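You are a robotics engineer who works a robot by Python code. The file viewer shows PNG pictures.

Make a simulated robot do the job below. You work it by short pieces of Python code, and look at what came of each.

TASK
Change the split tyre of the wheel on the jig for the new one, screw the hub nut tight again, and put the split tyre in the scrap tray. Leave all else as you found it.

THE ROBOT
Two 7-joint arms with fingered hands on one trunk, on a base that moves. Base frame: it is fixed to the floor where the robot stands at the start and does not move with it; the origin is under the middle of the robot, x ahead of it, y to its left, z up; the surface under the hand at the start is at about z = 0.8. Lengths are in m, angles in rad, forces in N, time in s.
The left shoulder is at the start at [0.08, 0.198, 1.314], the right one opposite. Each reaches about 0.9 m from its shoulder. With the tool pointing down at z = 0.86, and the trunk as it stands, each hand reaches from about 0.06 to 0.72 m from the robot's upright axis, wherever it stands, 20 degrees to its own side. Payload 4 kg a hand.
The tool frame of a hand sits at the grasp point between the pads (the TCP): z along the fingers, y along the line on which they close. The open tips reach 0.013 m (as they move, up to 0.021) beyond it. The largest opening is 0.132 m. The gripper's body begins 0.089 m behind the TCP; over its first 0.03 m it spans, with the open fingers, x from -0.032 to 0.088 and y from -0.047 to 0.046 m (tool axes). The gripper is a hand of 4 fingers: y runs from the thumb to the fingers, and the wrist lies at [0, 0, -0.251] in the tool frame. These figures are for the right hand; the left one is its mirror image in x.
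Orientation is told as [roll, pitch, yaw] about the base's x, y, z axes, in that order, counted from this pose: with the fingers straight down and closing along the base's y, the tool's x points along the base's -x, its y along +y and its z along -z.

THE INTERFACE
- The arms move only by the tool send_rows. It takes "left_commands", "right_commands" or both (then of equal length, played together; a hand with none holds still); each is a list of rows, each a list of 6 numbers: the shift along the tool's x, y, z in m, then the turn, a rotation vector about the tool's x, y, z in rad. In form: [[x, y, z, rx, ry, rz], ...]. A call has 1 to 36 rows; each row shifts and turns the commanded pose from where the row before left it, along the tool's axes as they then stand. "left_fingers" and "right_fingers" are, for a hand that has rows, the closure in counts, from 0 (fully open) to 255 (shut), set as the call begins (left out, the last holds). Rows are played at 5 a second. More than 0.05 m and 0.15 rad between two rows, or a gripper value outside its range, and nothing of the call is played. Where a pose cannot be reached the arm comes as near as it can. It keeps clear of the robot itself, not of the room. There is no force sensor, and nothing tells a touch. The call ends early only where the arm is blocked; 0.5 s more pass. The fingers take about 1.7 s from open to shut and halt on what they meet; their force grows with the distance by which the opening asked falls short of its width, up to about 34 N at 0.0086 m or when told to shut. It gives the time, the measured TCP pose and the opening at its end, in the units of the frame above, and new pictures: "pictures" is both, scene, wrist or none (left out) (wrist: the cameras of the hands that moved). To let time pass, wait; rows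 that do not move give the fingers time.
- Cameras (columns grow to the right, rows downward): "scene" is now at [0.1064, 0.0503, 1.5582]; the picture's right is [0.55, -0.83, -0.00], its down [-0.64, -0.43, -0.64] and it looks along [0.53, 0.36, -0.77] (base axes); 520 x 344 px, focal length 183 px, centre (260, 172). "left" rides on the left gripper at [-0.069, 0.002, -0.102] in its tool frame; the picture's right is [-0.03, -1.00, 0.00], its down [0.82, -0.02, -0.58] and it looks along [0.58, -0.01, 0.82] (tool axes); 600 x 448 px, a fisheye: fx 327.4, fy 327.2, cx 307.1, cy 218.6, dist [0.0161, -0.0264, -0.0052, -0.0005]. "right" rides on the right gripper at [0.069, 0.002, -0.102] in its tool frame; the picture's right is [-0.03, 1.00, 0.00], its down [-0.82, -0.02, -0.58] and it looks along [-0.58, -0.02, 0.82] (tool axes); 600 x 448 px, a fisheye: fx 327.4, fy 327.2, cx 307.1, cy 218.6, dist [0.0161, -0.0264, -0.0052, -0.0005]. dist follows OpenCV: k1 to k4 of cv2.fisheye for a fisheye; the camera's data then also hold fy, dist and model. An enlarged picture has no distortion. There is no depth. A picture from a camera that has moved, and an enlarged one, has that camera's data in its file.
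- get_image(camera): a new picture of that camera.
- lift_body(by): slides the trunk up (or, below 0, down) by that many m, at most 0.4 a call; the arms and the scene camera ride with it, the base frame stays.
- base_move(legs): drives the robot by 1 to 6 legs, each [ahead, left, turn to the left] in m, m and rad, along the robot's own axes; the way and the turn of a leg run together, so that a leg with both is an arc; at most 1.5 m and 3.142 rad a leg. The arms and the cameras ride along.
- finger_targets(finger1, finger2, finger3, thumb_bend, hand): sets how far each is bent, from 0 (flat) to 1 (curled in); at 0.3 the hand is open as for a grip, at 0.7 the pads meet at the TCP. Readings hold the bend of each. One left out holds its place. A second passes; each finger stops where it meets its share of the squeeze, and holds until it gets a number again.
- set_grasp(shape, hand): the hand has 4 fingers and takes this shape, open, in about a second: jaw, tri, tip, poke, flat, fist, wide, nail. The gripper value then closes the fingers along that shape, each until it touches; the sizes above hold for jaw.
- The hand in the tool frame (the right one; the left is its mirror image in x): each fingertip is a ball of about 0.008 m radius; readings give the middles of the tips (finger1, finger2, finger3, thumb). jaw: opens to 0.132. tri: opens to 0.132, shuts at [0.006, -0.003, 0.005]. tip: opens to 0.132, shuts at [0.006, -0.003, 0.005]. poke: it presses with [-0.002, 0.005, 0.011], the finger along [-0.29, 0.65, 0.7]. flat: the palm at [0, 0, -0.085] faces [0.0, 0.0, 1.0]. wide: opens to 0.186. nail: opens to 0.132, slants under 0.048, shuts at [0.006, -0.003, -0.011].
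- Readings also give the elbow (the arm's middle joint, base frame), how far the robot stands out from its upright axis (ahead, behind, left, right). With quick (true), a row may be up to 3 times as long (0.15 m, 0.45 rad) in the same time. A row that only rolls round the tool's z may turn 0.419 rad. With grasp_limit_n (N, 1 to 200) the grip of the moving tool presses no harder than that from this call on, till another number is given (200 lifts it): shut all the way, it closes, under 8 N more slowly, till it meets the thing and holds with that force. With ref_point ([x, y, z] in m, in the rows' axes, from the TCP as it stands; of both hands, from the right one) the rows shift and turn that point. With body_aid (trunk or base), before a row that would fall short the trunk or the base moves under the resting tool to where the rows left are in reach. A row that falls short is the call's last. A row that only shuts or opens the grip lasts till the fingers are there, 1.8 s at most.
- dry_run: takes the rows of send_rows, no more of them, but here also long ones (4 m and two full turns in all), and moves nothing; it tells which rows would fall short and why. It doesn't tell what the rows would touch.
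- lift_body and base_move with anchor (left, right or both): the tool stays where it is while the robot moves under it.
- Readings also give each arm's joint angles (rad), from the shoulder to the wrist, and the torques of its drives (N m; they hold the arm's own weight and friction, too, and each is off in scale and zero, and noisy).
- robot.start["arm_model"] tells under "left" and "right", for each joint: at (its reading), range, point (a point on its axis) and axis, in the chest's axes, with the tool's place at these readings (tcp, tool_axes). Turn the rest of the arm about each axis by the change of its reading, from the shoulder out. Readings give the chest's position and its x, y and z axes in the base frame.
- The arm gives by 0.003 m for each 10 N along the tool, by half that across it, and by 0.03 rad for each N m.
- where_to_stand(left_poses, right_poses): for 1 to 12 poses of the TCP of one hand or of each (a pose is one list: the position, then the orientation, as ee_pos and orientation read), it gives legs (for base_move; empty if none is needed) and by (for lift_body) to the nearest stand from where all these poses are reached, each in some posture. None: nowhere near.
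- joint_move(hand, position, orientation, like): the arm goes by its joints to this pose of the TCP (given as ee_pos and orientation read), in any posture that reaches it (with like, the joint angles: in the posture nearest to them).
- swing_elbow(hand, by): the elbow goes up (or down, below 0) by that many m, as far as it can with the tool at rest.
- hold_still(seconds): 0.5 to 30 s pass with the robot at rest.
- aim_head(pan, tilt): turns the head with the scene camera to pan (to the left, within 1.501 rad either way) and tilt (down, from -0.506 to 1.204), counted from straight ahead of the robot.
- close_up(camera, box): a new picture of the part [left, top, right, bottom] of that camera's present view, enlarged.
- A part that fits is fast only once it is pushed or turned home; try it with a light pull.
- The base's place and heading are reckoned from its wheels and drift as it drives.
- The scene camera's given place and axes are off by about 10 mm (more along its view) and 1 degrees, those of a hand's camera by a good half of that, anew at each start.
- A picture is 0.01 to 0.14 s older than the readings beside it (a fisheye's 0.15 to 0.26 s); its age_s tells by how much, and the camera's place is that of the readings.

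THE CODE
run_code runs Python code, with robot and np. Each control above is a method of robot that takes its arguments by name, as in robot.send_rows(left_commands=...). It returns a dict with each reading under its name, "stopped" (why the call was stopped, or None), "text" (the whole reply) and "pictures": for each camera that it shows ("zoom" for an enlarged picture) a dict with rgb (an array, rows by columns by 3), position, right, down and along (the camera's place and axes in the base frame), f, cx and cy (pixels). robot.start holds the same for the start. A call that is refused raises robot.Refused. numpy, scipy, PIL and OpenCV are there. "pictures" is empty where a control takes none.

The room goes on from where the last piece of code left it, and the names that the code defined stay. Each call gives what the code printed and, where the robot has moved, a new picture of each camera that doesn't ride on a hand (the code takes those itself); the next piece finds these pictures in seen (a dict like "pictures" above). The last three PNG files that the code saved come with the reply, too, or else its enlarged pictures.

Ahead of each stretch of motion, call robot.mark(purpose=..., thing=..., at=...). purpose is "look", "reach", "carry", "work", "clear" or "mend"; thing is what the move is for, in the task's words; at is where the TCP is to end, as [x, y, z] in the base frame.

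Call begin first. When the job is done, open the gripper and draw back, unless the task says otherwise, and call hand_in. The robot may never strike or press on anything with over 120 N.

Request:
begin()

```text
The code runs in /workdir/runs/start0.
time: 0.0
left_ee_pos: [0.3427, 0.437, 0.9757]
left_orientation: [-0.002, 0.001, 0.0]
left_finger_gap: 0.1319
left_shape: jaw
left_bend: [0.3, 0.3, 0.3, 0.3]
left_fingertips: [[-0.0181, 0.0743, 0.0046], [0.0179, 0.0742, 0.0055], [0.018, -0.0738, 0.0056], [-0.0176, -0.0739, 0.005]]
left_joint angles: [0.74, -0.604, 1.614, 1.051, 1.847, 2.861, 2.677]
left_joint torques: [1.41, 6.34, 13.17, 6.52, -0.12, -0.06, -0.13]
left_elbow: [0.1282, 0.2449, 1.1163]
right_ee_pos: [0.6285, 0.0459, 1.0245]
right_orientation: [0.0, 0.0, 0.0]
right_finger_gap: 0.1321
right_shape: jaw
right_bend: [0.3, 0.3, 0.3, 0.3]
right_fingertips: [[0.0176, 0.074, 0.0059], [-0.0181, 0.074, 0.0054], [-0.0179, -0.0728, 0.0054], [0.0184, -0.0737, 0.0045]]
right_joint angles: [-0.417, 0.867, 0.461, 0.618, 2.133, 2.531, 0.979]
right_joint torques: [1.71, 27.55, 7.33, 3.69, -0.12, 0.05, 0.5]
right_elbow: [0.3548, -0.0777, 1.1988]
trunk travel left (down, up): [-0.723, 0.117]
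robot x, y, heading: [-0.0007, 0.0028, -0.001]
stands out: [0.688, 0.275, 0.52, 0.286]
chest position: [0.0035, 0.0019, 1.313]
chest axes: [[1.0, 0.0, -0.0024], [0.0, 1.0, -0.0013], [0.0024, 0.0013, 1.0]]
head pan, tilt: [0.588, 0.871]
at 0 s; pictures: scene
```

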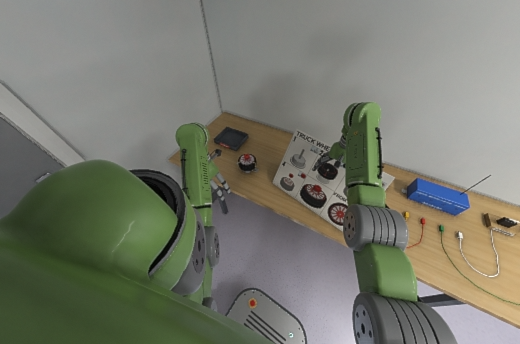

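```python
from PIL import Image
import json
print(robot.start.keys())
print(robot.start['arm_model'])
def save(p,name,scale=1):
    im=Image.fromarray(np.asarray(p['rgb']).astype(np.uint8))
    if scale!=1: im=im.resize((int(im.width*scale),int(im.height*scale)),Image.LANCZOS)
    im.save(name)
r=robot.close_up(camera='scene',box=[160,100,290,220]); z1=r['pictures']['zoom']; save(z1,'a.png')
print({k:v for k,v in z1.items() if k!='rgb'}, z1['rgb'].shape)
r=robot.close_up(camera='scene',box=[265,115,405,245]); z2=r['pictures']['zoom']; save(z2,'b.png')
r=robot.get_image(camera='left'); l0=r['pictures']['left']; save(l0,'c.png')
```

```text
dict_keys(['stopped', 'text', 'time', 'left_ee_pos', 'left_orientation', 'left_finger_gap', 'left_shape', 'left_bend', 'left_fingertips', 'left_joint angles', 'left_joint torques', 'left_elbow', 'right_ee_pos', 'right_orientation', 'right_finger_gap', 'right_shape', 'right_bend', 'right_fingertips', 'right_joint angles', 'right_joint torques', 'right_elbow', 'trunk travel left (down, up)', 'robot x, y, heading', 'stands out', 'chest position', 'chest axes', 'head pan, tilt', 'pictures', 'arm_model'])
{'left': {'at': [0.74002, -0.60406, 1.61426, 1.05121, 1.84743, 2.86025, 2.67768], 'range': [[-1.8675, 1.8675], [-1.15192, 2.16421], [-0.45379, 1.65806], [0.03491, 2.56563], [-2.86234, 2.86234], [-2.86234, 2.86234], [-3.00197, 3.00197]], 'point': [[0.0766, 0.1958, 0.1006], [0.0768, 0.1959, 0.0006], [0.0067, 0.1317, -0.1379], [0.1261, 0.2406, -0.1962], [0.2022, 0.3101, -0.1817], [0.3371, 0.4334, -0.0835], [0.3373, 0.4335, -0.1535]], 'axis': [[-0.0024, -0.0013, 1.0], [0.6743, -0.7385, 0.0007], [0.6743, -0.7385, 0.0007], [0.6743, -0.7385, 0.0007], [-0.6502, -0.5941, -0.4736], [-0.7763, -0.3882, 0.4966], [-0.0038, -0.0016, 1.0]], 'slides': [False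, False, False, False, False, False, False], 'tcp': [0.338, 0.4338, -0.3348], 'tool_axes': [[-1.0, 0.0, -0.0038], [0.0, 1.0, 0.0016], [0.0038, 0.0016, -1.0]]}, 'right': {'at': [-0.41661, 0.8676, 0.46042, 0.61715, 2.13314, 2.53073, 0.9793], 'range': [[-1.8675, 1.8675], [-1.15192, 2.16421], [-0.45379, 1.65806], [0.03491, 2.56563], [-2.86234, 2.86234], [-2.86234, 2.86234], [-3.00197, 3.00197]], 'point': [[0.0766, -0.1993, 0.1001], [0.0768, -0.1992, 0.0001], [0.1942, -0.1472, -0.1082], [0.3512, -0.0778, -0.1131], [0.4464, -0.0357, -0.1107], [0.6228, 0.0424, -0.0343], [0.6231, 0.0425, -0.1043]], 'axis': [[0.0024, 0.0013, -1.0], [0.4046, -0.9145, -0.0002], [0.4046, -0.9145, -0.0002], [0.4046, -0.9145, -0.0002], [0.8503, 0.3761, 0.3682], [0.4851, 0.7196, -0.4969], [0.004, 0.0019, -1.0]], 'slides': [False, False, False, False, False, False, False], 'tcp': [0.6238, 0.0429, -0.2856], 'tool_axes': [[-1.0, 0.0003, -0.004], [0.0003, 1.0, 0.0019], [0.004, 0.0019, -1.0]]}}
{'position': array([0.1064, 0.0503, 1.5582]), 'right': array([ 5.547e-01, -8.320e-01, -3.000e-04]), 'down': array([-0.638 , -0.4251, -0.6421]), 'along': array([ 0.5341,  0.3564, -0.7666]), 'f': 525.2, 'cx': 360.3, 'cy': 206.4, 'age_s': 0.121} (344, 520, 3)
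at 0 s; pictures: a.png, b.png, c.png
```

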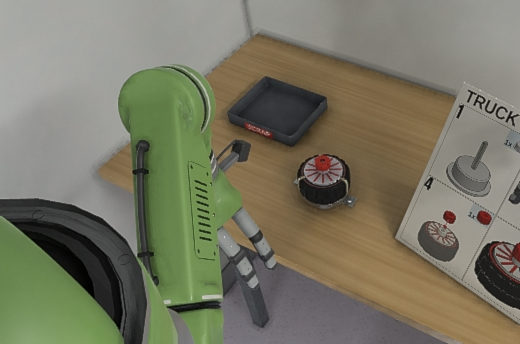

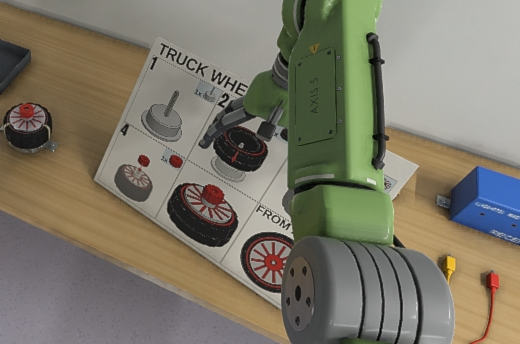

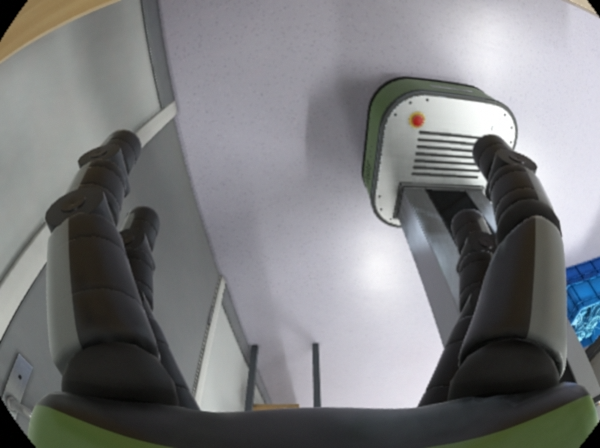

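```python
r=robot.close_up(camera='scene',box=[222,143,274,183]); z3=r['pictures']['zoom']; save(z3,'a.png',2)
r=robot.close_up(camera='scene',box=[380,160,520,300]); z4=r['pictures']['zoom']; save(z4,'b.png',2)
r=robot.get_image(camera='right'); r0=r['pictures']['right']; save(r0,'c.png',2)
print({k:v for k,v in r0.items() if k!='rgb'})
```

```text
{'position': array([0.561 , 0.0476, 1.1263]), 'right': array([ 0.0255,  0.9997, -0.001 ]), 'down': array([ 0.8171, -0.0203,  0.5762]), 'along': array([ 0.576 , -0.0155, -0.8174]), 'f': 327.4, 'cx': 307.1, 'cy': 218.6, 'fy': 327.2, 'dist': array([ 0.0161, -0.0264, -0.0052, -0.0005]), 'model': 'fisheye', 'age_s': 0.204}
at 0 s; pictures: a.png, b.png, c.png
```

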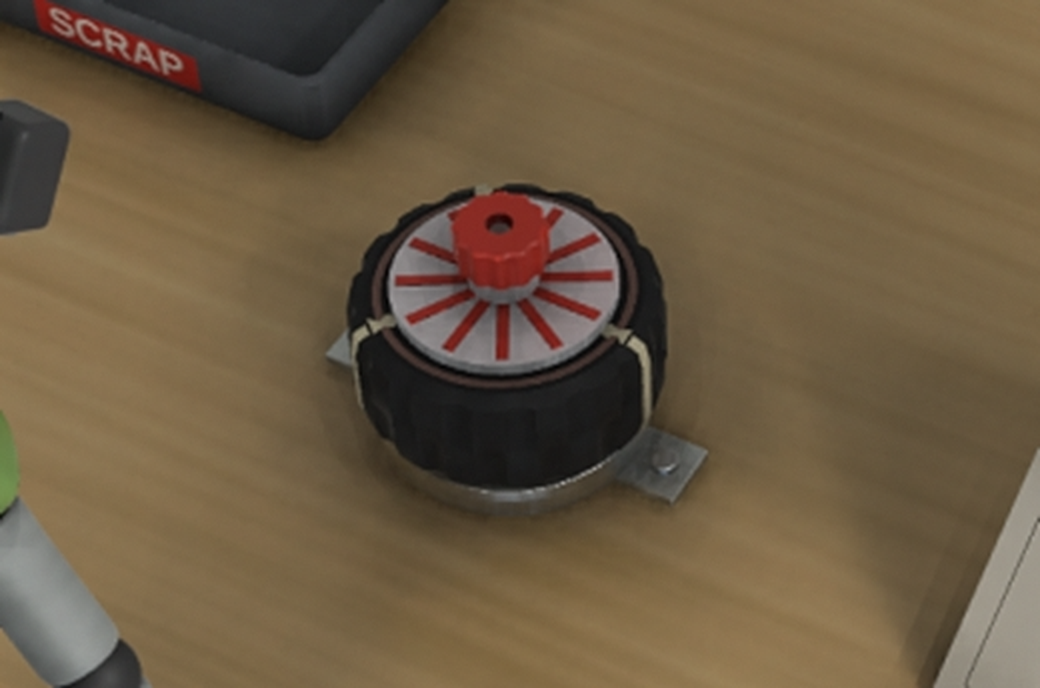

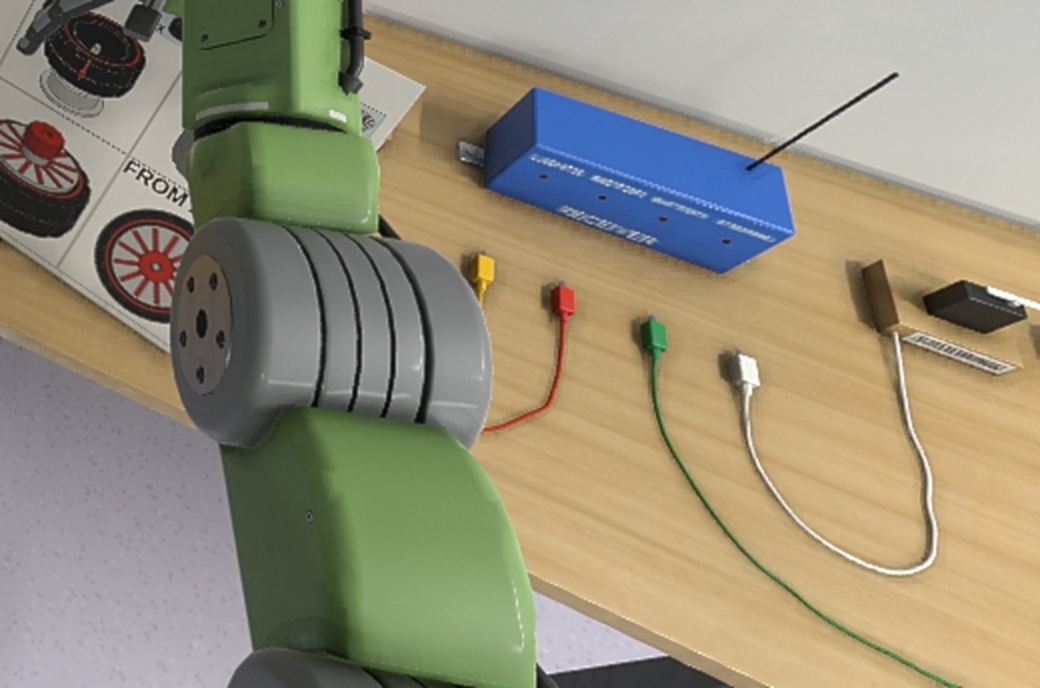

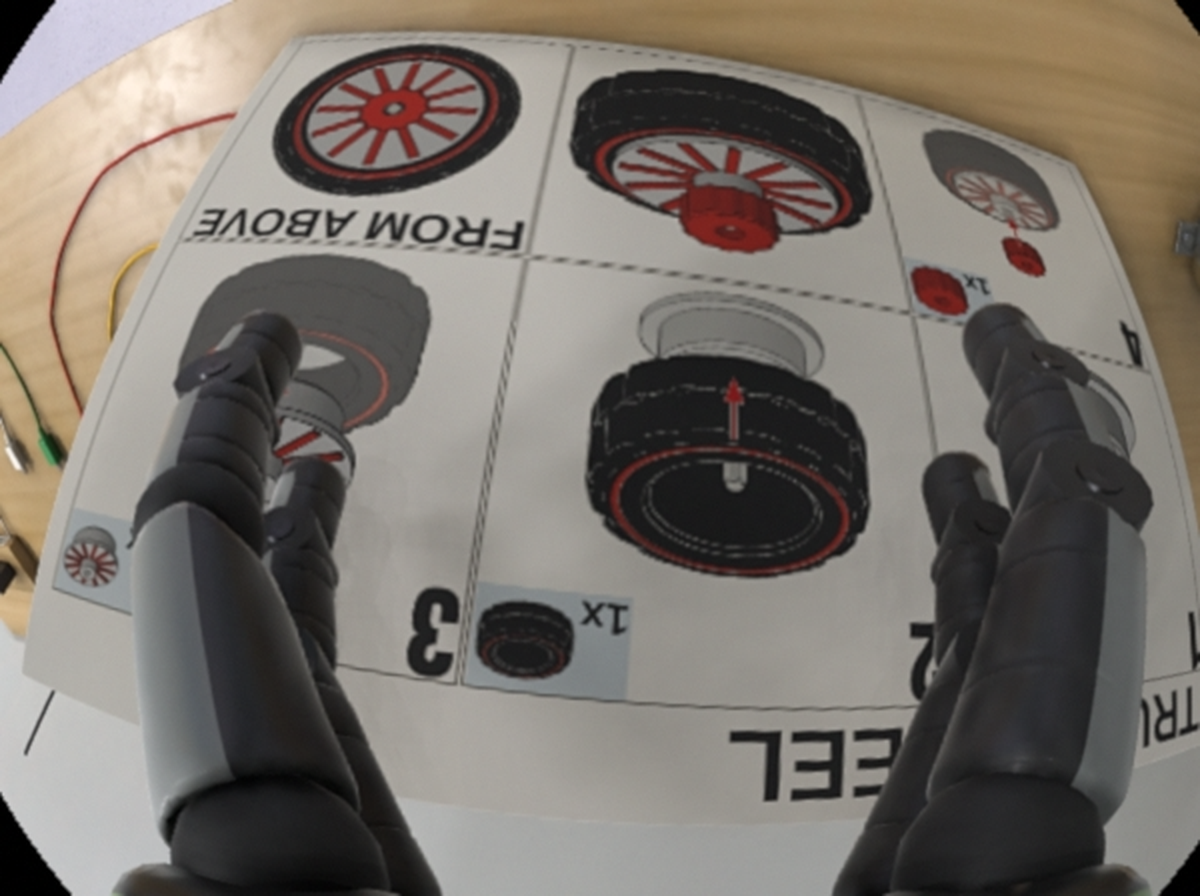

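```python
def rot180(p,name,scale=1):
    im=Image.fromarray(np.asarray(p['rgb']).astype(np.uint8)).rotate(180)
    im=im.resize((int(im.width*scale),int(im.height*scale)),Image.LANCZOS); im.save(name)
r=robot.close_up(camera='right',box=[10,110,250,340]); rot180(r['pictures']['zoom'],'a.png',1.6)
r=robot.close_up(camera='right',box=[420,30,600,230]); rot180(r['pictures']['zoom'],'b.png',1.6)
r=robot.close_up(camera='scene',box=[275,128,345,205]); save(r['pictures']['zoom'],'c.png',2)
```

```text
at 0 s; pictures: a.png, b.png, c.png
```

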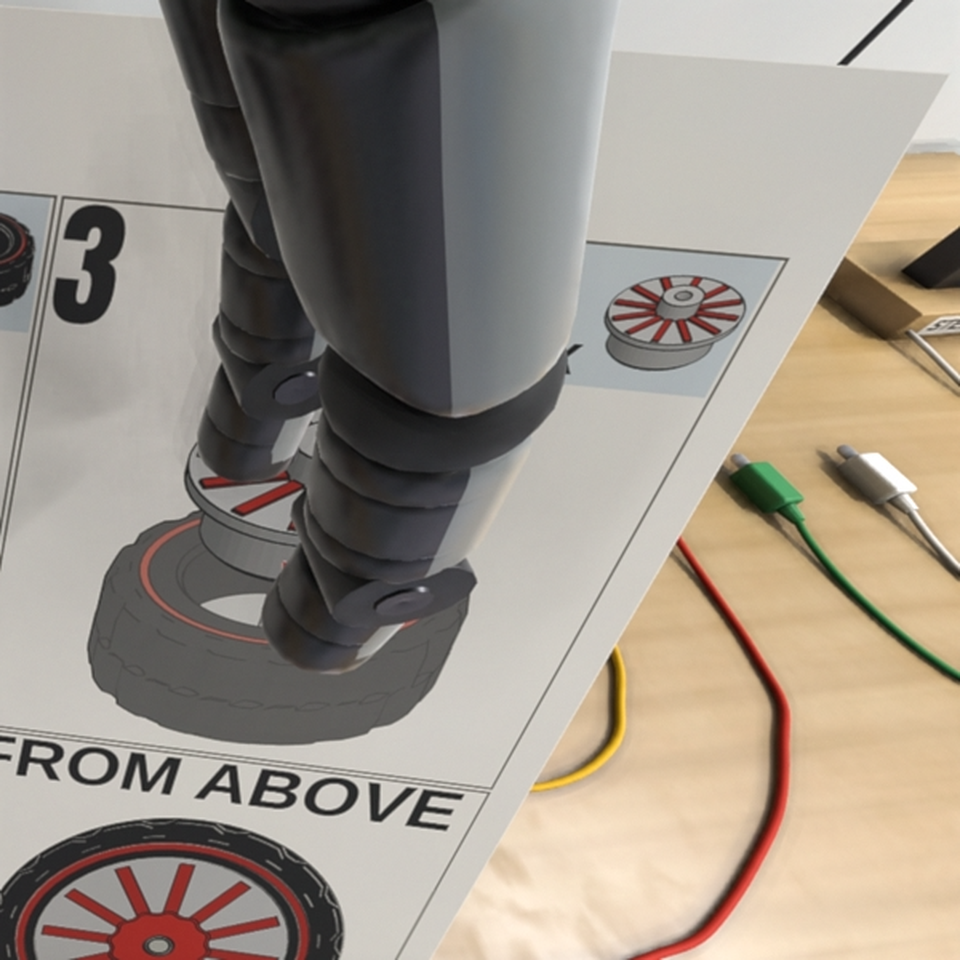

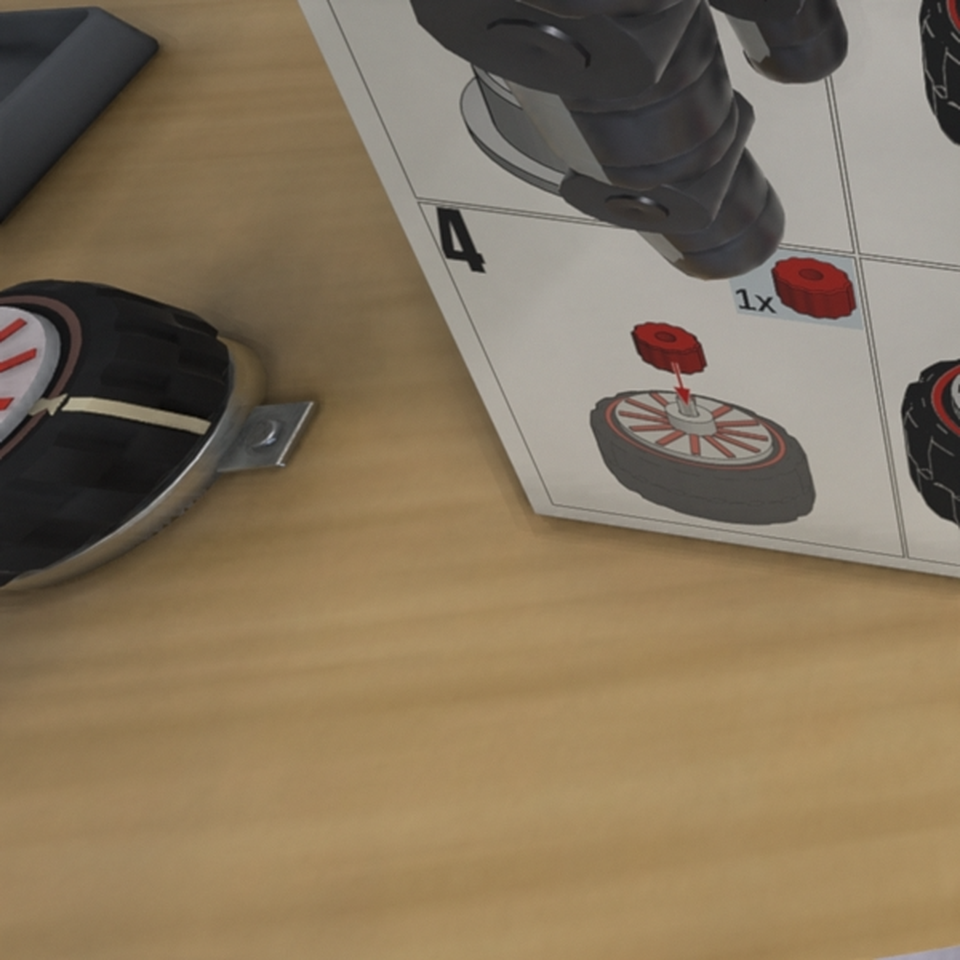

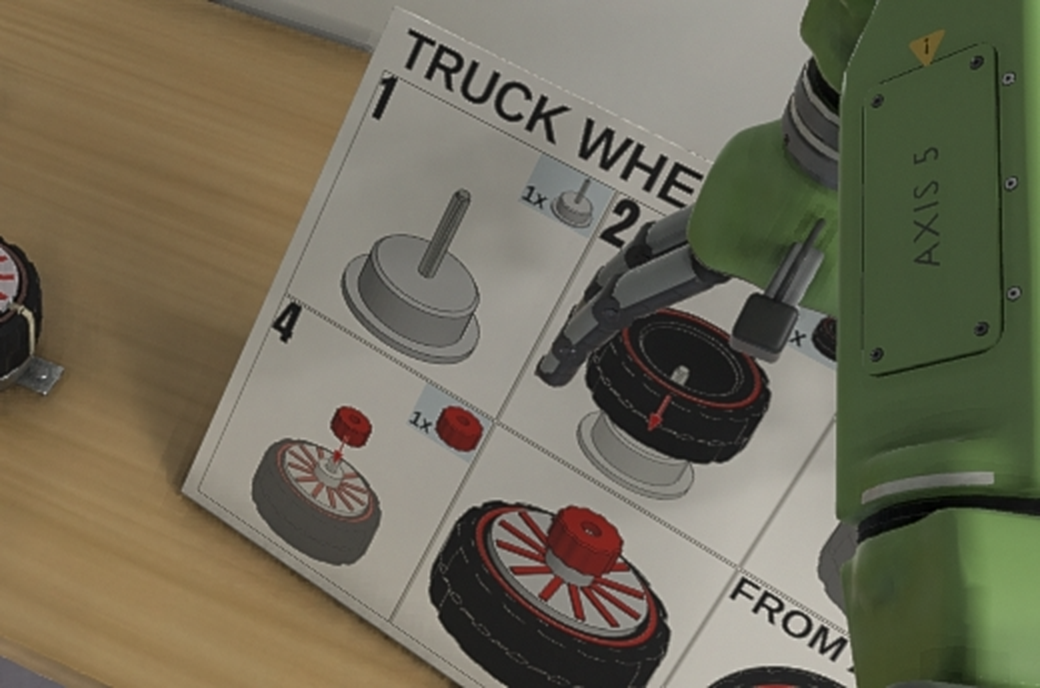

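```python
import cv2
from scipy.spatial.transform import Rotation as Rot
np.set_printoptions(precision=4,suppress=True)
def ray(p,u,v):
    if p.get('model')=='fisheye':
        K=np.array([[p['f'],0,p['cx']],[0,p['fy'],p['cy']],[0,0,1.]])
        xy=cv2.fisheye.undistortPoints(np.array([[[u,v]]],float),K,np.array(p['dist'],float))[0,0]
    else: xy=np.array([(u-p['cx'])/p['f'],(v-p['cy'])/p['f']])
    d=np.array(p['right'])*xy[0]+np.array(p['down'])*xy[1]+np.array(p['along'])
    return np.array(p['position'],float),d/np.linalg.norm(d)
def onz(p,u,v,z):
    o,d=ray(p,u,v); return o+d*(z-o[2])/d[2]
def proj(p,X):
    X=np.atleast_2d(X)-np.array(p['position'])
    c=np.stack([X@p['right'],X@p['down'],X@p['along']],1)
    if p.get('model')=='fisheye':
        r=np.hypot(c[:,0],c[:,1]); th=np.arctan2(r,c[:,2]); k=p['dist']
        td=th*(1+k[0]*th**2+k[1]*th**4+k[2]*th**6+k[3]*th**8)
        return np.stack([p['cx']+p['f']*td*c[:,0]/r,p['cy']+p['fy']*td*c[:,1]/r],1)
    return np.stack([p['cx']+p['f']*c[:,0]/c[:,2],p['cy']+p['f']*c[:,1]/c[:,2]],1)
def tri(rays):
    A=np.zeros((3,3));b=np.zeros(3)
    for o,d in rays:
        M=np.eye(3)-np.outer(d,d);A+=M;b+=M@o
    X=np.linalg.solve(A,b)
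    return X,[np.linalg.norm((X-o)-d*((X-o)@d)) for o,d in rays]
r=robot.close_up(camera='right',box=[420,30,600,230]); zr=r['pictures']['zoom']; print(zr['rgb'].shape)
W=zr['rgb'].shape[1]
def un(u,v): return (W-1-u/1.6, zr['rgb'].shape[0]-1-v/1.6)
print('bolt',tri([ray(z3,666/2,458/2),ray(zr,*un(265,430))]))
print('tab corner',tri([ray(z3,708/2,453/2),ray(zr,*un(319,402))]))
print('tab corner2',tri([ray(z3,674/2,503/2),ray(zr,*un(284,466))]))
print('split',tri([ray(z3,622/2,335/2),ray(zr,*un(57,404))]))
for nm,uv in dict(tray_nr=(291,144),tray_nl=(228,122),tray_fl=(265,86),tray_fr=(326,106),tab_nl=(99,169),tab_fl=(256,33),tab_n=(440,343),sheet=(396,238)).items():
    print(nm,onz(z1,*uv,0.8))
print('nut top',onz(z3,250,111,0.88), 'base', onz(z3,250,205,0.8))
r=robot.close_up(camera='scene',box=[165,120,240,200]); save(r['pictures']['zoom'],'a.png',2)
r=robot.close_up(camera='left',box=[0,0,140,90]); save(r['pictures']['zoom'],'b.png',1)
```

```text
(600, 600, 3)
bolt (array([0.6349, 0.4258, 0.8068]), [np.float64(0.0014703901858019184), np.float64(0.0014703901858018407)])
tab corner (array([0.6469, 0.418 , 0.8018]), [np.float64(0.0008981187436386891), np.float64(0.0008981187436385859)])
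tab corner2 (array([0.6228, 0.4146, 0.8029]), [np.float64(0.000682180952584853), np.float64(0.0006821809525845213)])
split (array([0.6323, 0.439 , 0.8589]), [np.float64(0.002020171565047287), np.float64(0.002020171565047177)])
tray_nr [0.6959 0.6178 0.8   ]
tray_nl [0.6744 0.7753 0.8   ]
tray_fl [0.8161 0.7907 0.8   ]
tray_fr [0.8363 0.6297 0.8   ]
tab_nl [0.4257 0.8925 0.8   ]
tab_fl [0.974  0.9554 0.8   ]
tab_n [0.4737 0.1474 0.8   ]
sheet [0.6086 0.3085 0.8   ]
nut top [0.6319 0.4834 0.88  ] base [0.6253 0.484  0.8   ]
at 0 s; pictures: a.png, b.png
```

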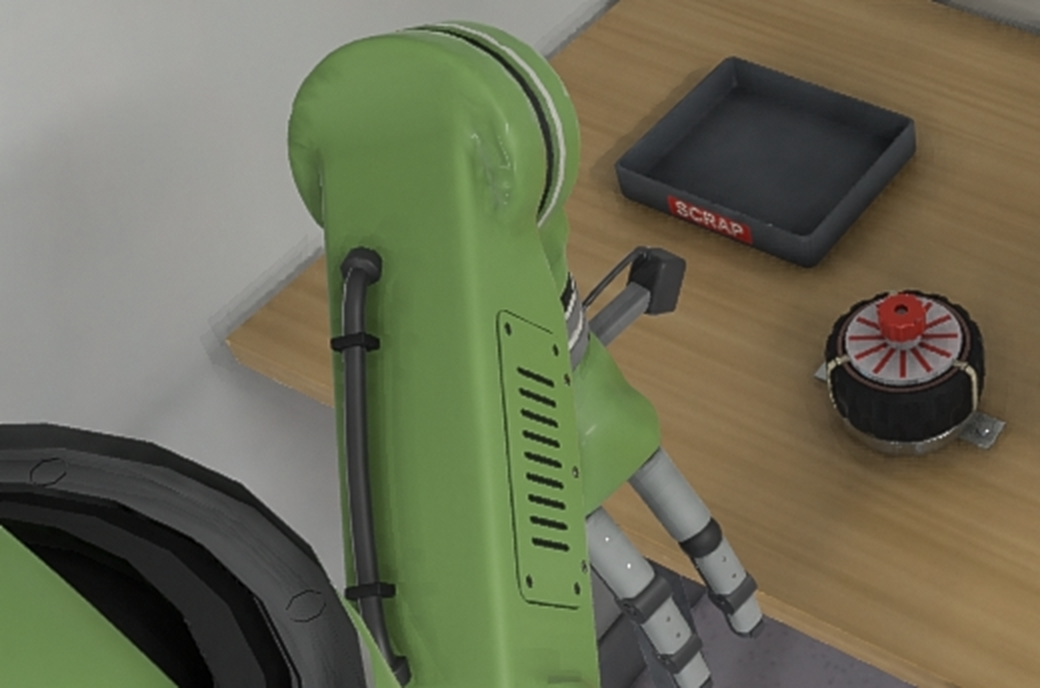

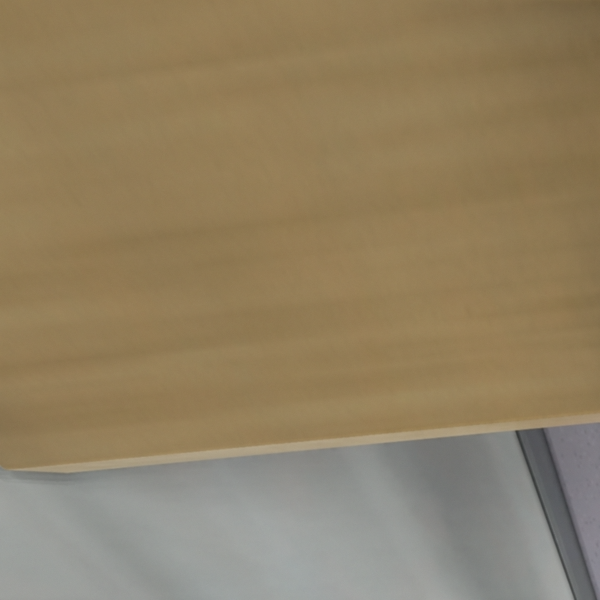

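```python
p=r['pictures']['zoom']
for uv in [(0,0),(599,0),(0,470),(599,415)]: print(onz(p,*uv,0.8))
s0=robot.start['pictures']['scene']
for uv in [(200,135),(190,140),(185,160),(210,150),(215,175),(519,220),(519,300)]: print(uv,onz(s0,*uv,0.8))
r=robot.close_up(camera='scene',box=[470,190,520,260]); save(r['pictures']['zoom'],'a.png',2)
r=robot.close_up(camera='left',box=[480,200,600,420]); save(r['pictures']['zoom'],'b.png',1)
r=robot.close_up(camera='right',box=[0,100,90,400]); rot180(r['pictures']['zoom'],'c.png',1.5)
```

```text
[0.5631 0.7278 0.8   ]
[0.569  0.5019 0.8   ]
[0.4216 0.8939 0.8   ]
[0.4545 0.5293 0.8   ]
(200, 135) [0.6794 0.9013 0.8   ]
(190, 140) [0.6088 0.9177 0.8   ]
(185, 160) [0.4715 0.809  0.8   ]
(210, 150) [0.6116 0.7481 0.8   ]
(215, 175) [0.4844 0.5907 0.8   ]
(519, 220) [ 1.0396 -0.7046  0.8   ]
(519, 300) [ 0.6506 -0.6463  0.8   ]
at 0 s; pictures: a.png, b.png, c.png
```

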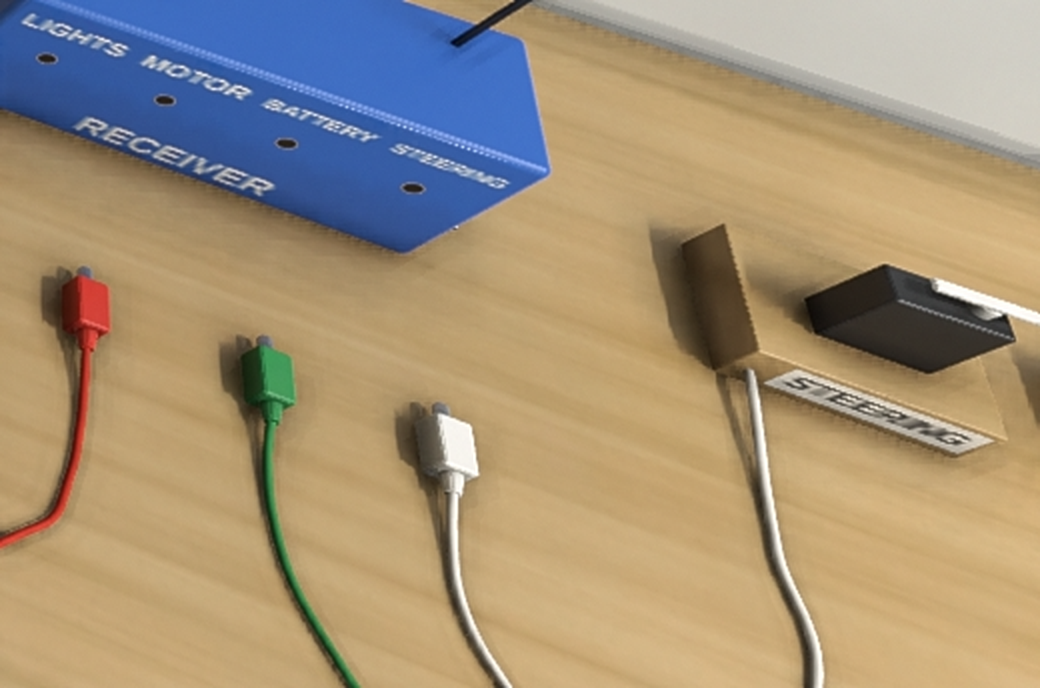

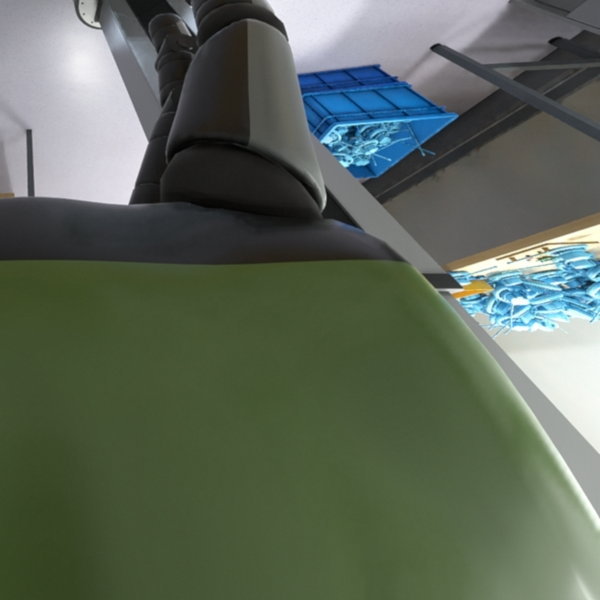

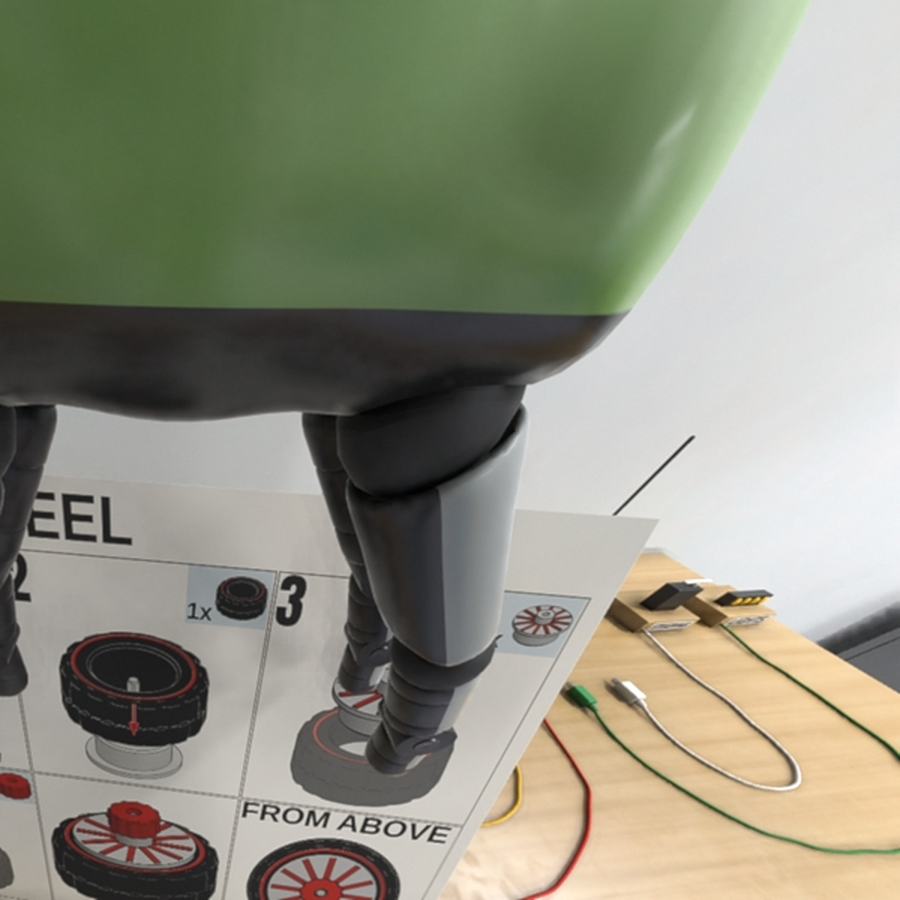

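```python
r=robot.close_up(camera='left',box=[0,0,260,60]); p=r['pictures']['zoom']; save(p,'a.png',1.5)
for uv in [(0,0),(599,0),(0,300),(300,0)]: print(onz(p,*uv,0.8))
print(robot.where_to_stand(left_poses=[[0.63,0.483,0.87,0,0,0],[0.755,0.70,0.88,0,0,0],[0.56,0.8,0.83,0,0,0]]))
```

```text
[0.5632 0.7278 0.8   ]
[0.57   0.4617 0.8   ]
[0.4704 0.8368 0.8   ]
[0.5666 0.5947 0.8   ]
{'stopped': None, 'text': 'legs: [[0.3, 0.225, 0.0]]\nby: 0.0', 'legs': [[0.3, 0.225, 0.0]], 'by': 0.0, 'pictures': {}}
at 0 s; pictures: scene, a.png
```

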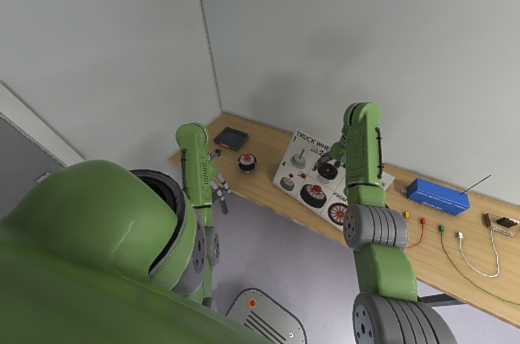

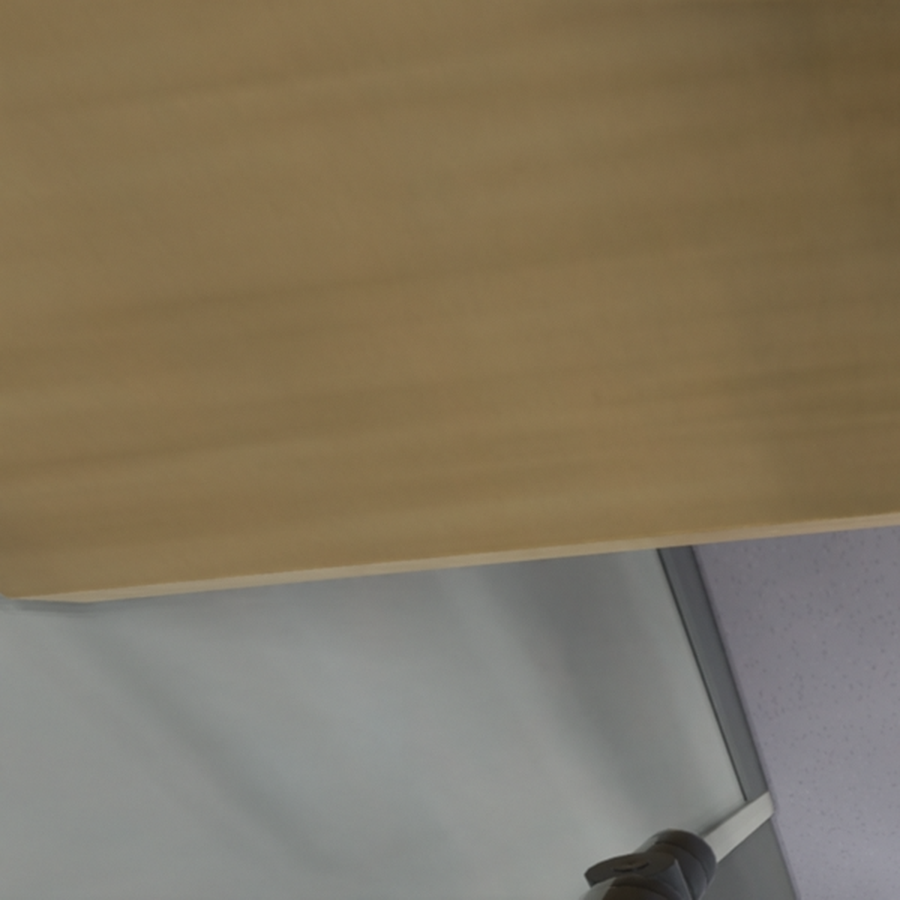

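```python
print('sheet top right',tri([ray(z4,425/2,88/2),ray(r0,23/2,675/2)]))
print('sheet bottom left',tri([ray(z1,396,238),ray(zr,*un(536,513))]))
print('sheet bottom right',onz(r0,297/2,37/2,0.8))
r=robot.close_up(camera='scene',box=[232,149,263,178]); z5=r['pictures']['zoom']; save(z5,'a.png',2)
print({k:v for k,v in z5.items() if k!='rgb'})
r=robot.close_up(camera='right',box=[560,80,600,170]); zr2=r['pictures']['zoom']; rot180(zr2,'b.png',1.5)
```

```text
sheet top right (array([ 0.6765, -0.1167,  1.0705]), [np.float64(0.0005749405484658513), np.float64(0.0005749405484658702)])
sheet bottom left (array([0.6041, 0.3061, 0.8066]), [np.float64(0.0002587060958266394), np.float64(0.0002587060958268638)])
sheet bottom right [ 0.5417 -0.1111  0.8   ]
{'position': array([0.1064, 0.0503, 1.5582]), 'right': array([ 0.5547, -0.832 , -0.0003]), 'down': array([-0.638 , -0.4251, -0.6421]), 'along': array([ 0.5341,  0.3564, -0.7666]), 'f': 2173.2, 'cx': 408.3, 'cy': 272.8, 'age_s': 0.121}
at 0 s; pictures: a.png, b.png
```

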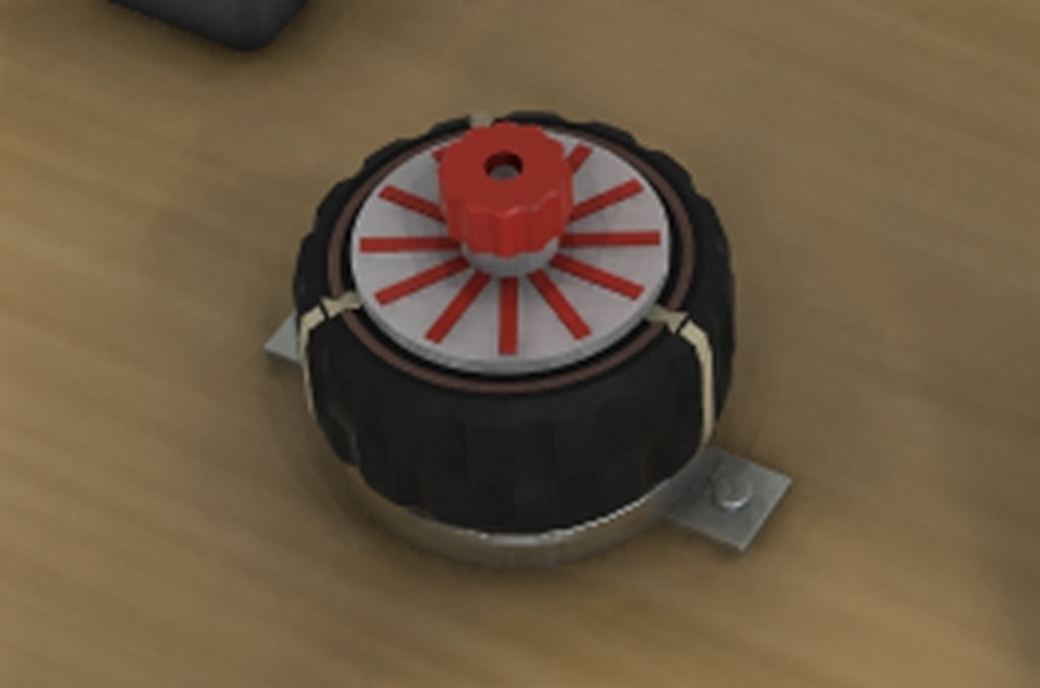

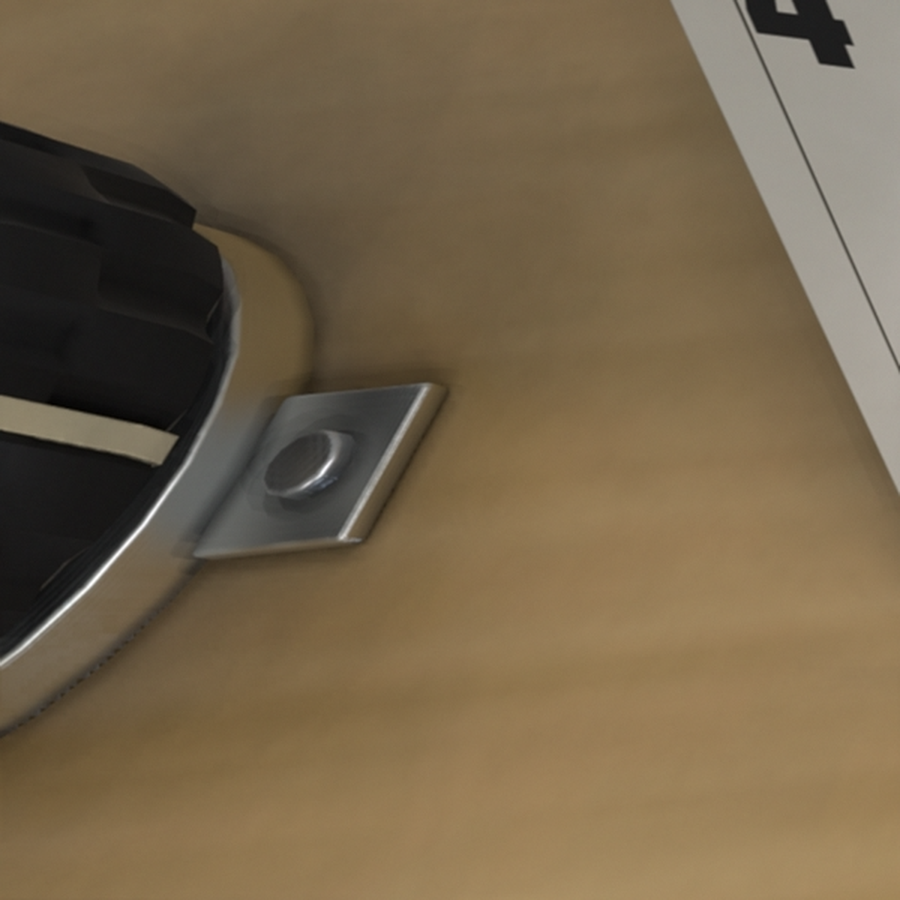

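```python
R0=np.diag([-1.,1,-1])
def Rof(o): return Rot.from_euler('xyz',o).as_matrix()@R0
def Ryaw(y): return Rof([0,0,y])
S=dict(robot.start)
CMD={}
def upd(r):
    for k,v in r.items():
        if k!='pictures': S[k]=v
    return r
def sync(h): CMD[h]=(np.array(S[h+'_ee_pos'],float),Rof(S[h+'_orientation']))
def show(h):
    print(h,'t',S['time'],'stop',S.get('stopped'),'pos',S[h+'_ee_pos'],'ori',S[h+'_orientation'],'gap',S[h+'_finger_gap'])
    print('   q',S[h+'_joint angles'],'tau',S[h+'_joint torques'],'bend',S[h+'_bend'])
    print('   tips',S[h+'_fingertips'],'elbow',S[h+'_elbow'],'chest',S['chest position'])
def rows_from(P,Rm,poses):
    rows=[]
    for p,R in poses:
        rows.append([float(x) for x in list(Rm.T@(p-P))+list(Rot.from_matrix(Rm.T@R).as_rotvec())]); P,Rm=p,R
    return rows
def path(h,pts,dyaw=0.0,Rend=None,step=0.035,astep=0.14,blend=0.03,n=None,ease=True):
    """poses along a rounded polyline; the yaw changes by dyaw on the way, any tilt left to Rend is blended in"""
    P,Rm=CMD[h]; W=[P]+[np.array(p,float) for p in pts]
    dense=[W[0]]
    for i in range(1,len(W)-1):
        a,b,c=W[i-1],W[i],W[i+1]
        la,lc=np.linalg.norm(b-a),np.linalg.norm(c-b); d=min(blend,la/2,lc/2)
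        p0=b+(a-b)/la*d; p2=b+(c-b)/lc*d
        for t in np.linspace(0,1,12): dense.append((1-t)**2*p0+2*t*(1-t)*b+t*t*p2)
    dense.append(W[-1]); dense=np.array(dense)
    s=np.r_[0,np.cumsum(np.linalg.norm(np.diff(dense,axis=0),axis=1))]; L=s[-1]
    Rz=lambda a:Rot.from_euler('z',a).as_matrix()
    res=np.zeros(3) if Rend is None else Rot.from_matrix((Rz(dyaw)@Rm).T@Rend).as_rotvec()
    A=abs(dyaw)+np.linalg.norm(res)
    if n is None: n=int(np.ceil(max(L/step,A/astep,1)))+(2 if ease else 0)
    w=np.ones(n)
    if ease and n>=5: w[[0,-1]]=0.3; w[[1,-2]]=0.7
    elif ease and n>=3: w[[0,-1]]=0.5
    f=np.cumsum(w)/w.sum()
    out=[]
    for t in f:
        p=np.array([np.interp(t*L,s,dense[:,k]) for k in range(3)]) if L>1e-9 else P.copy()
        out.append((p,Rz(dyaw*t)@Rm@Rot.from_rotvec(res*t).as_matrix()))
    return out
def play(h,poses,fingers=None,dry=False,**kw):
    rows=rows_from(*CMD[h],poses)
    if dry:
        print(robot.dry_run(**{h+'_commands':rows})['text']); return
    a={h+'_commands':rows}
    if fingers is not None: a[h+'_fingers']=int(fingers)
    r=upd(robot.send_rows(**a,**kw)); CMD[h]=poses[-1]
    if r['stopped']: print('STOPPED',r['stopped'],r['text'][:400])
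    return r
def yaw_of(R): return Rot.from_matrix(R@R0).as_euler('xyz')[2]
sync('left');sync('right')
ps=path('right',[[0.44,0.17,1.02]],Rend=Ryaw(0))
play('right',ps,dry=True)
robot.mark(purpose='reach',thing='hub nut',at=[0.44,0.17,1.02])
play('right',ps); show('right')
```

```text
every row is in reach
right fingertips at the last pose, as now bent (base frame): [[0.421, 0.242, 1.016], [0.457, 0.242, 1.016], [0.457, 0.094, 1.016], [0.421, 0.094, 1.016]]
right t 3.0 stop None pos [0.4384, 0.1674, 1.021] ori [-0.001, 0.002, 0.0] gap 0.1321
   q [-0.796, 0.291, 1.038, 0.698, 1.951, 2.747, 1.176] tau [1.42, 20.0, 7.53, 4.38, -0.27, 0.17, 0.45] bend [0.3, 0.3, 0.3, 0.3]
   tips [[0.0176, 0.074, 0.0059], [-0.0181, 0.074, 0.0054], [-0.0179, -0.0728, 0.0054], [0.0184, -0.0737, 0.0045]] elbow [0.2349, -0.0414, 1.1718] chest [0.0021, 0.0031, 1.3367]
at 3 s; pictures: scene
```

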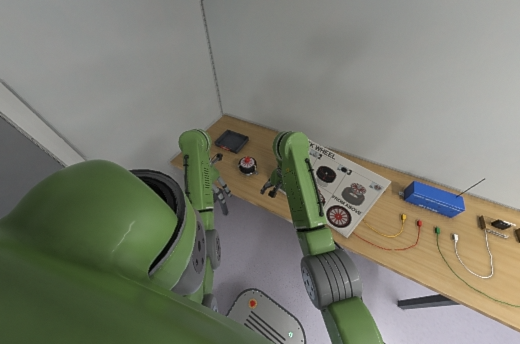

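```python
r=robot.close_up(camera='scene',box=[295,135,400,245]); save(r['pictures']['zoom'],'a.png',2)
robot.mark(purpose='reach',thing='hub nut',at=[0.62,0.475,1.02])
r=upd(robot.base_move(legs=[[0.18,0.305,0.0]])); print(r['text'])
sync('left');sync('right')
r=robot.get_image(camera='right'); r1=r['pictures']['right']; save(r1,'b.png',1.5)
r=robot.get_image(camera='left'); l1=r['pictures']['left']; save(l1,'c.png',1.5)
```

```text
time: 5.9
left_ee_pos: [0.5204, 0.7388, 0.9745]
left_orientation: [-0.002, 0.001, 0.002]
left_finger_gap: 0.1319
left_shape: jaw
left_bend: [0.3, 0.3, 0.3, 0.3]
left_fingertips: [[-0.0181, 0.0743, 0.0046], [0.0179, 0.0742, 0.0055], [0.018, -0.0738, 0.0056], [-0.0176, -0.0739, 0.005]]
left_joint angles: [0.738, -0.565, 1.478, 1.134, 1.892, 2.812, 2.724]
left_joint torques: [1.03, 6.11, 13.12, 6.79, -0.17, 0.04, -0.09]
left_elbow: [0.3057, 0.5405, 1.1214]
right_ee_pos: [0.6166, 0.4704, 1.0209]
right_orientation: [-0.001, 0.002, 0.002]
right_finger_gap: 0.1321
right_shape: jaw
right_bend: [0.3, 0.3, 0.3, 0.3]
right_fingertips: [[0.0176, 0.074, 0.0059], [-0.0181, 0.074, 0.0054], [-0.0179, -0.0728, 0.0054], [0.0184, -0.0737, 0.0045]]
right_joint angles: [-0.796, 0.288, 1.042, 0.698, 1.95, 2.749, 1.175]
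right_joint torques: [3.0, 19.91, 7.22, 4.48, -0.29, 0.12, 0.44]
right_elbow: [0.4133, 0.2574, 1.1708]
trunk travel left (down, up): [-0.746, 0.094]
robot x, y, heading: [0.1756, 0.3015, 0.001]
stands out: [0.494, 0.275, 0.52, 0.291]
chest position: [0.1802, 0.3047, 1.3358]
chest axes: [[1.0, 0.0013, -0.002], [-0.0013, 1.0, -0.0022], [0.002, 0.0022, 1.0]]
head pan, tilt: [0.588, 0.871]
at 6 s; pictures: scene, a.png, b.png, c.png
```

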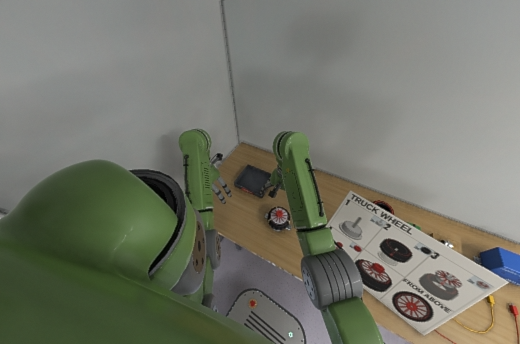

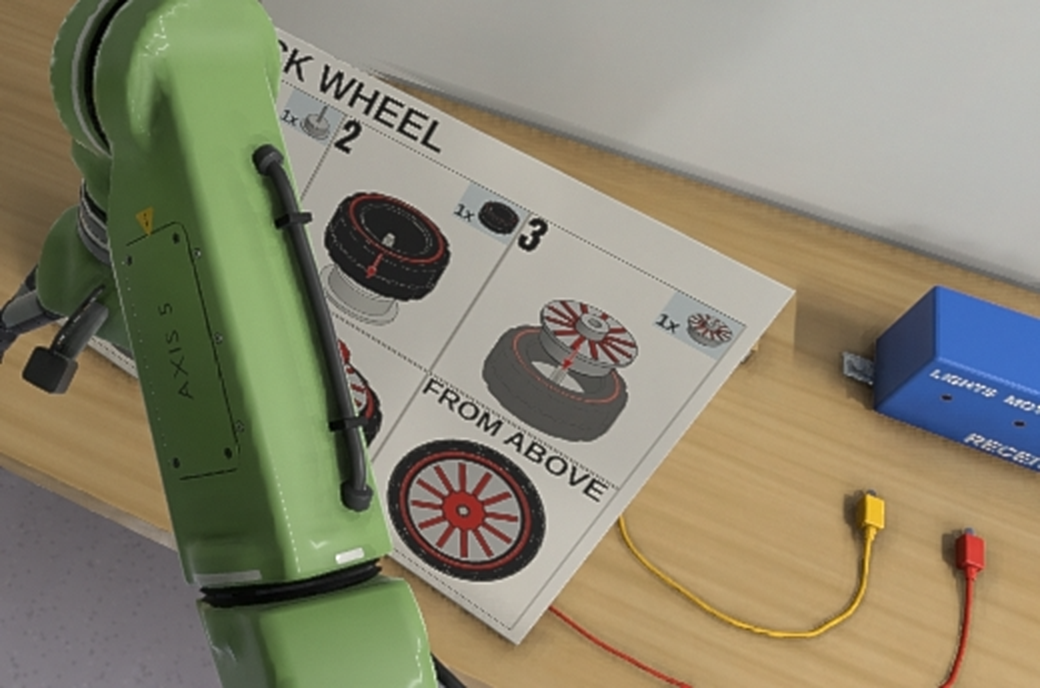

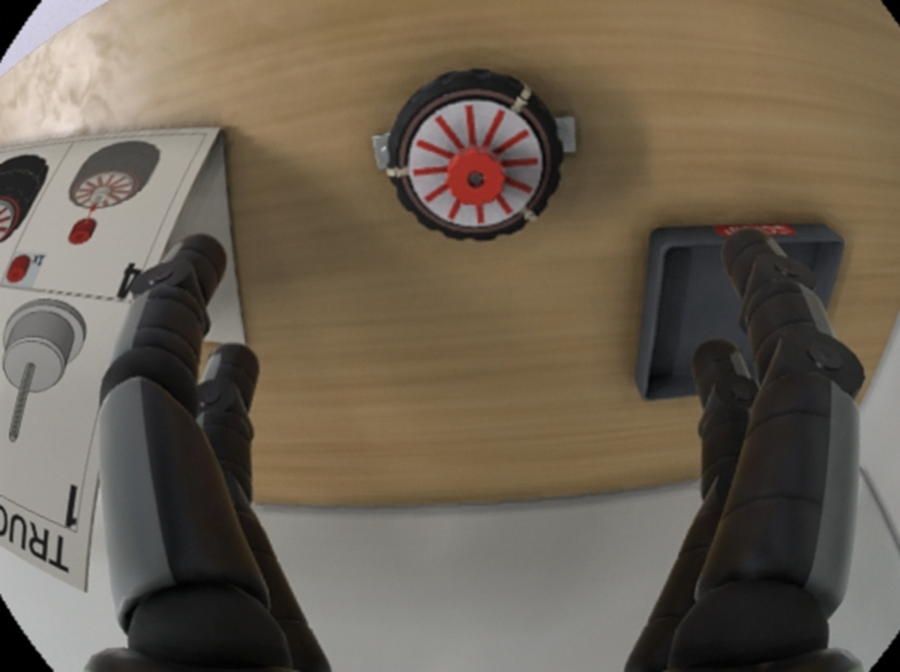

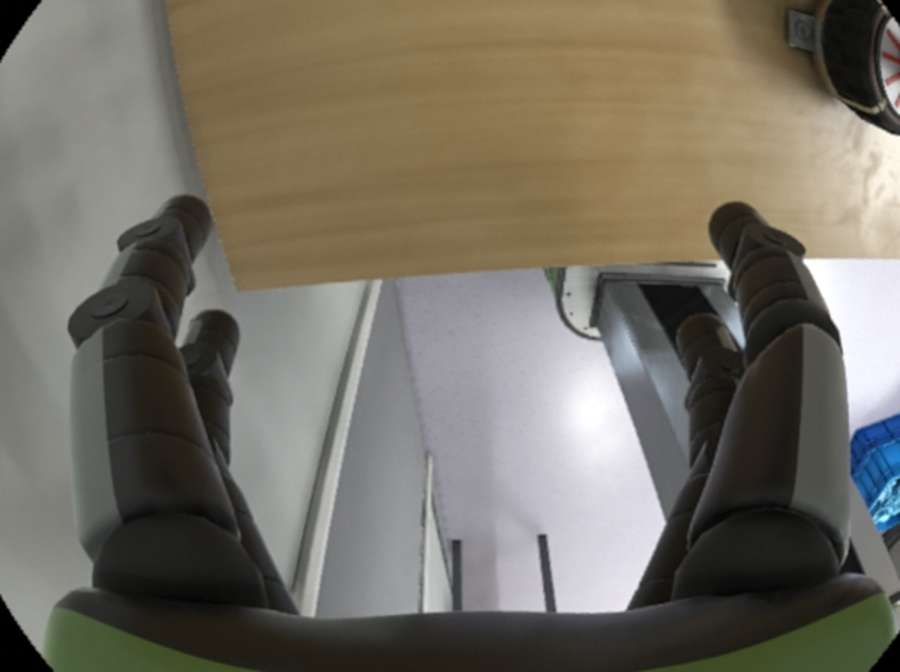

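```python
r=robot.close_up(camera='scene',box=[360,185,470,260]); z6=r['pictures']['zoom']; save(z6,'a.png',2)
r=robot.close_up(camera='scene',box=[365,192,410,222]); z7=r['pictures']['zoom']; save(z7,'b.png',2)
r=robot.close_up(camera='scene',box=[325,180,520,344]); z8=r['pictures']['zoom']; save(z8,'c.png',2)
print({k:v for k,v in z7.items() if k!='rgb'})
```

```text
{'position': array([0.2843, 0.3534, 1.5813]), 'right': array([ 0.5558, -0.8313,  0.0007]), 'down': array([-0.6371, -0.4265, -0.642 ]), 'along': array([ 0.534 ,  0.3564, -0.7667]), 'f': 2100.8, 'cx': -1202.0, 'cy': -229.3, 'age_s': 0.119}
at 6 s; pictures: a.png, b.png, c.png
```

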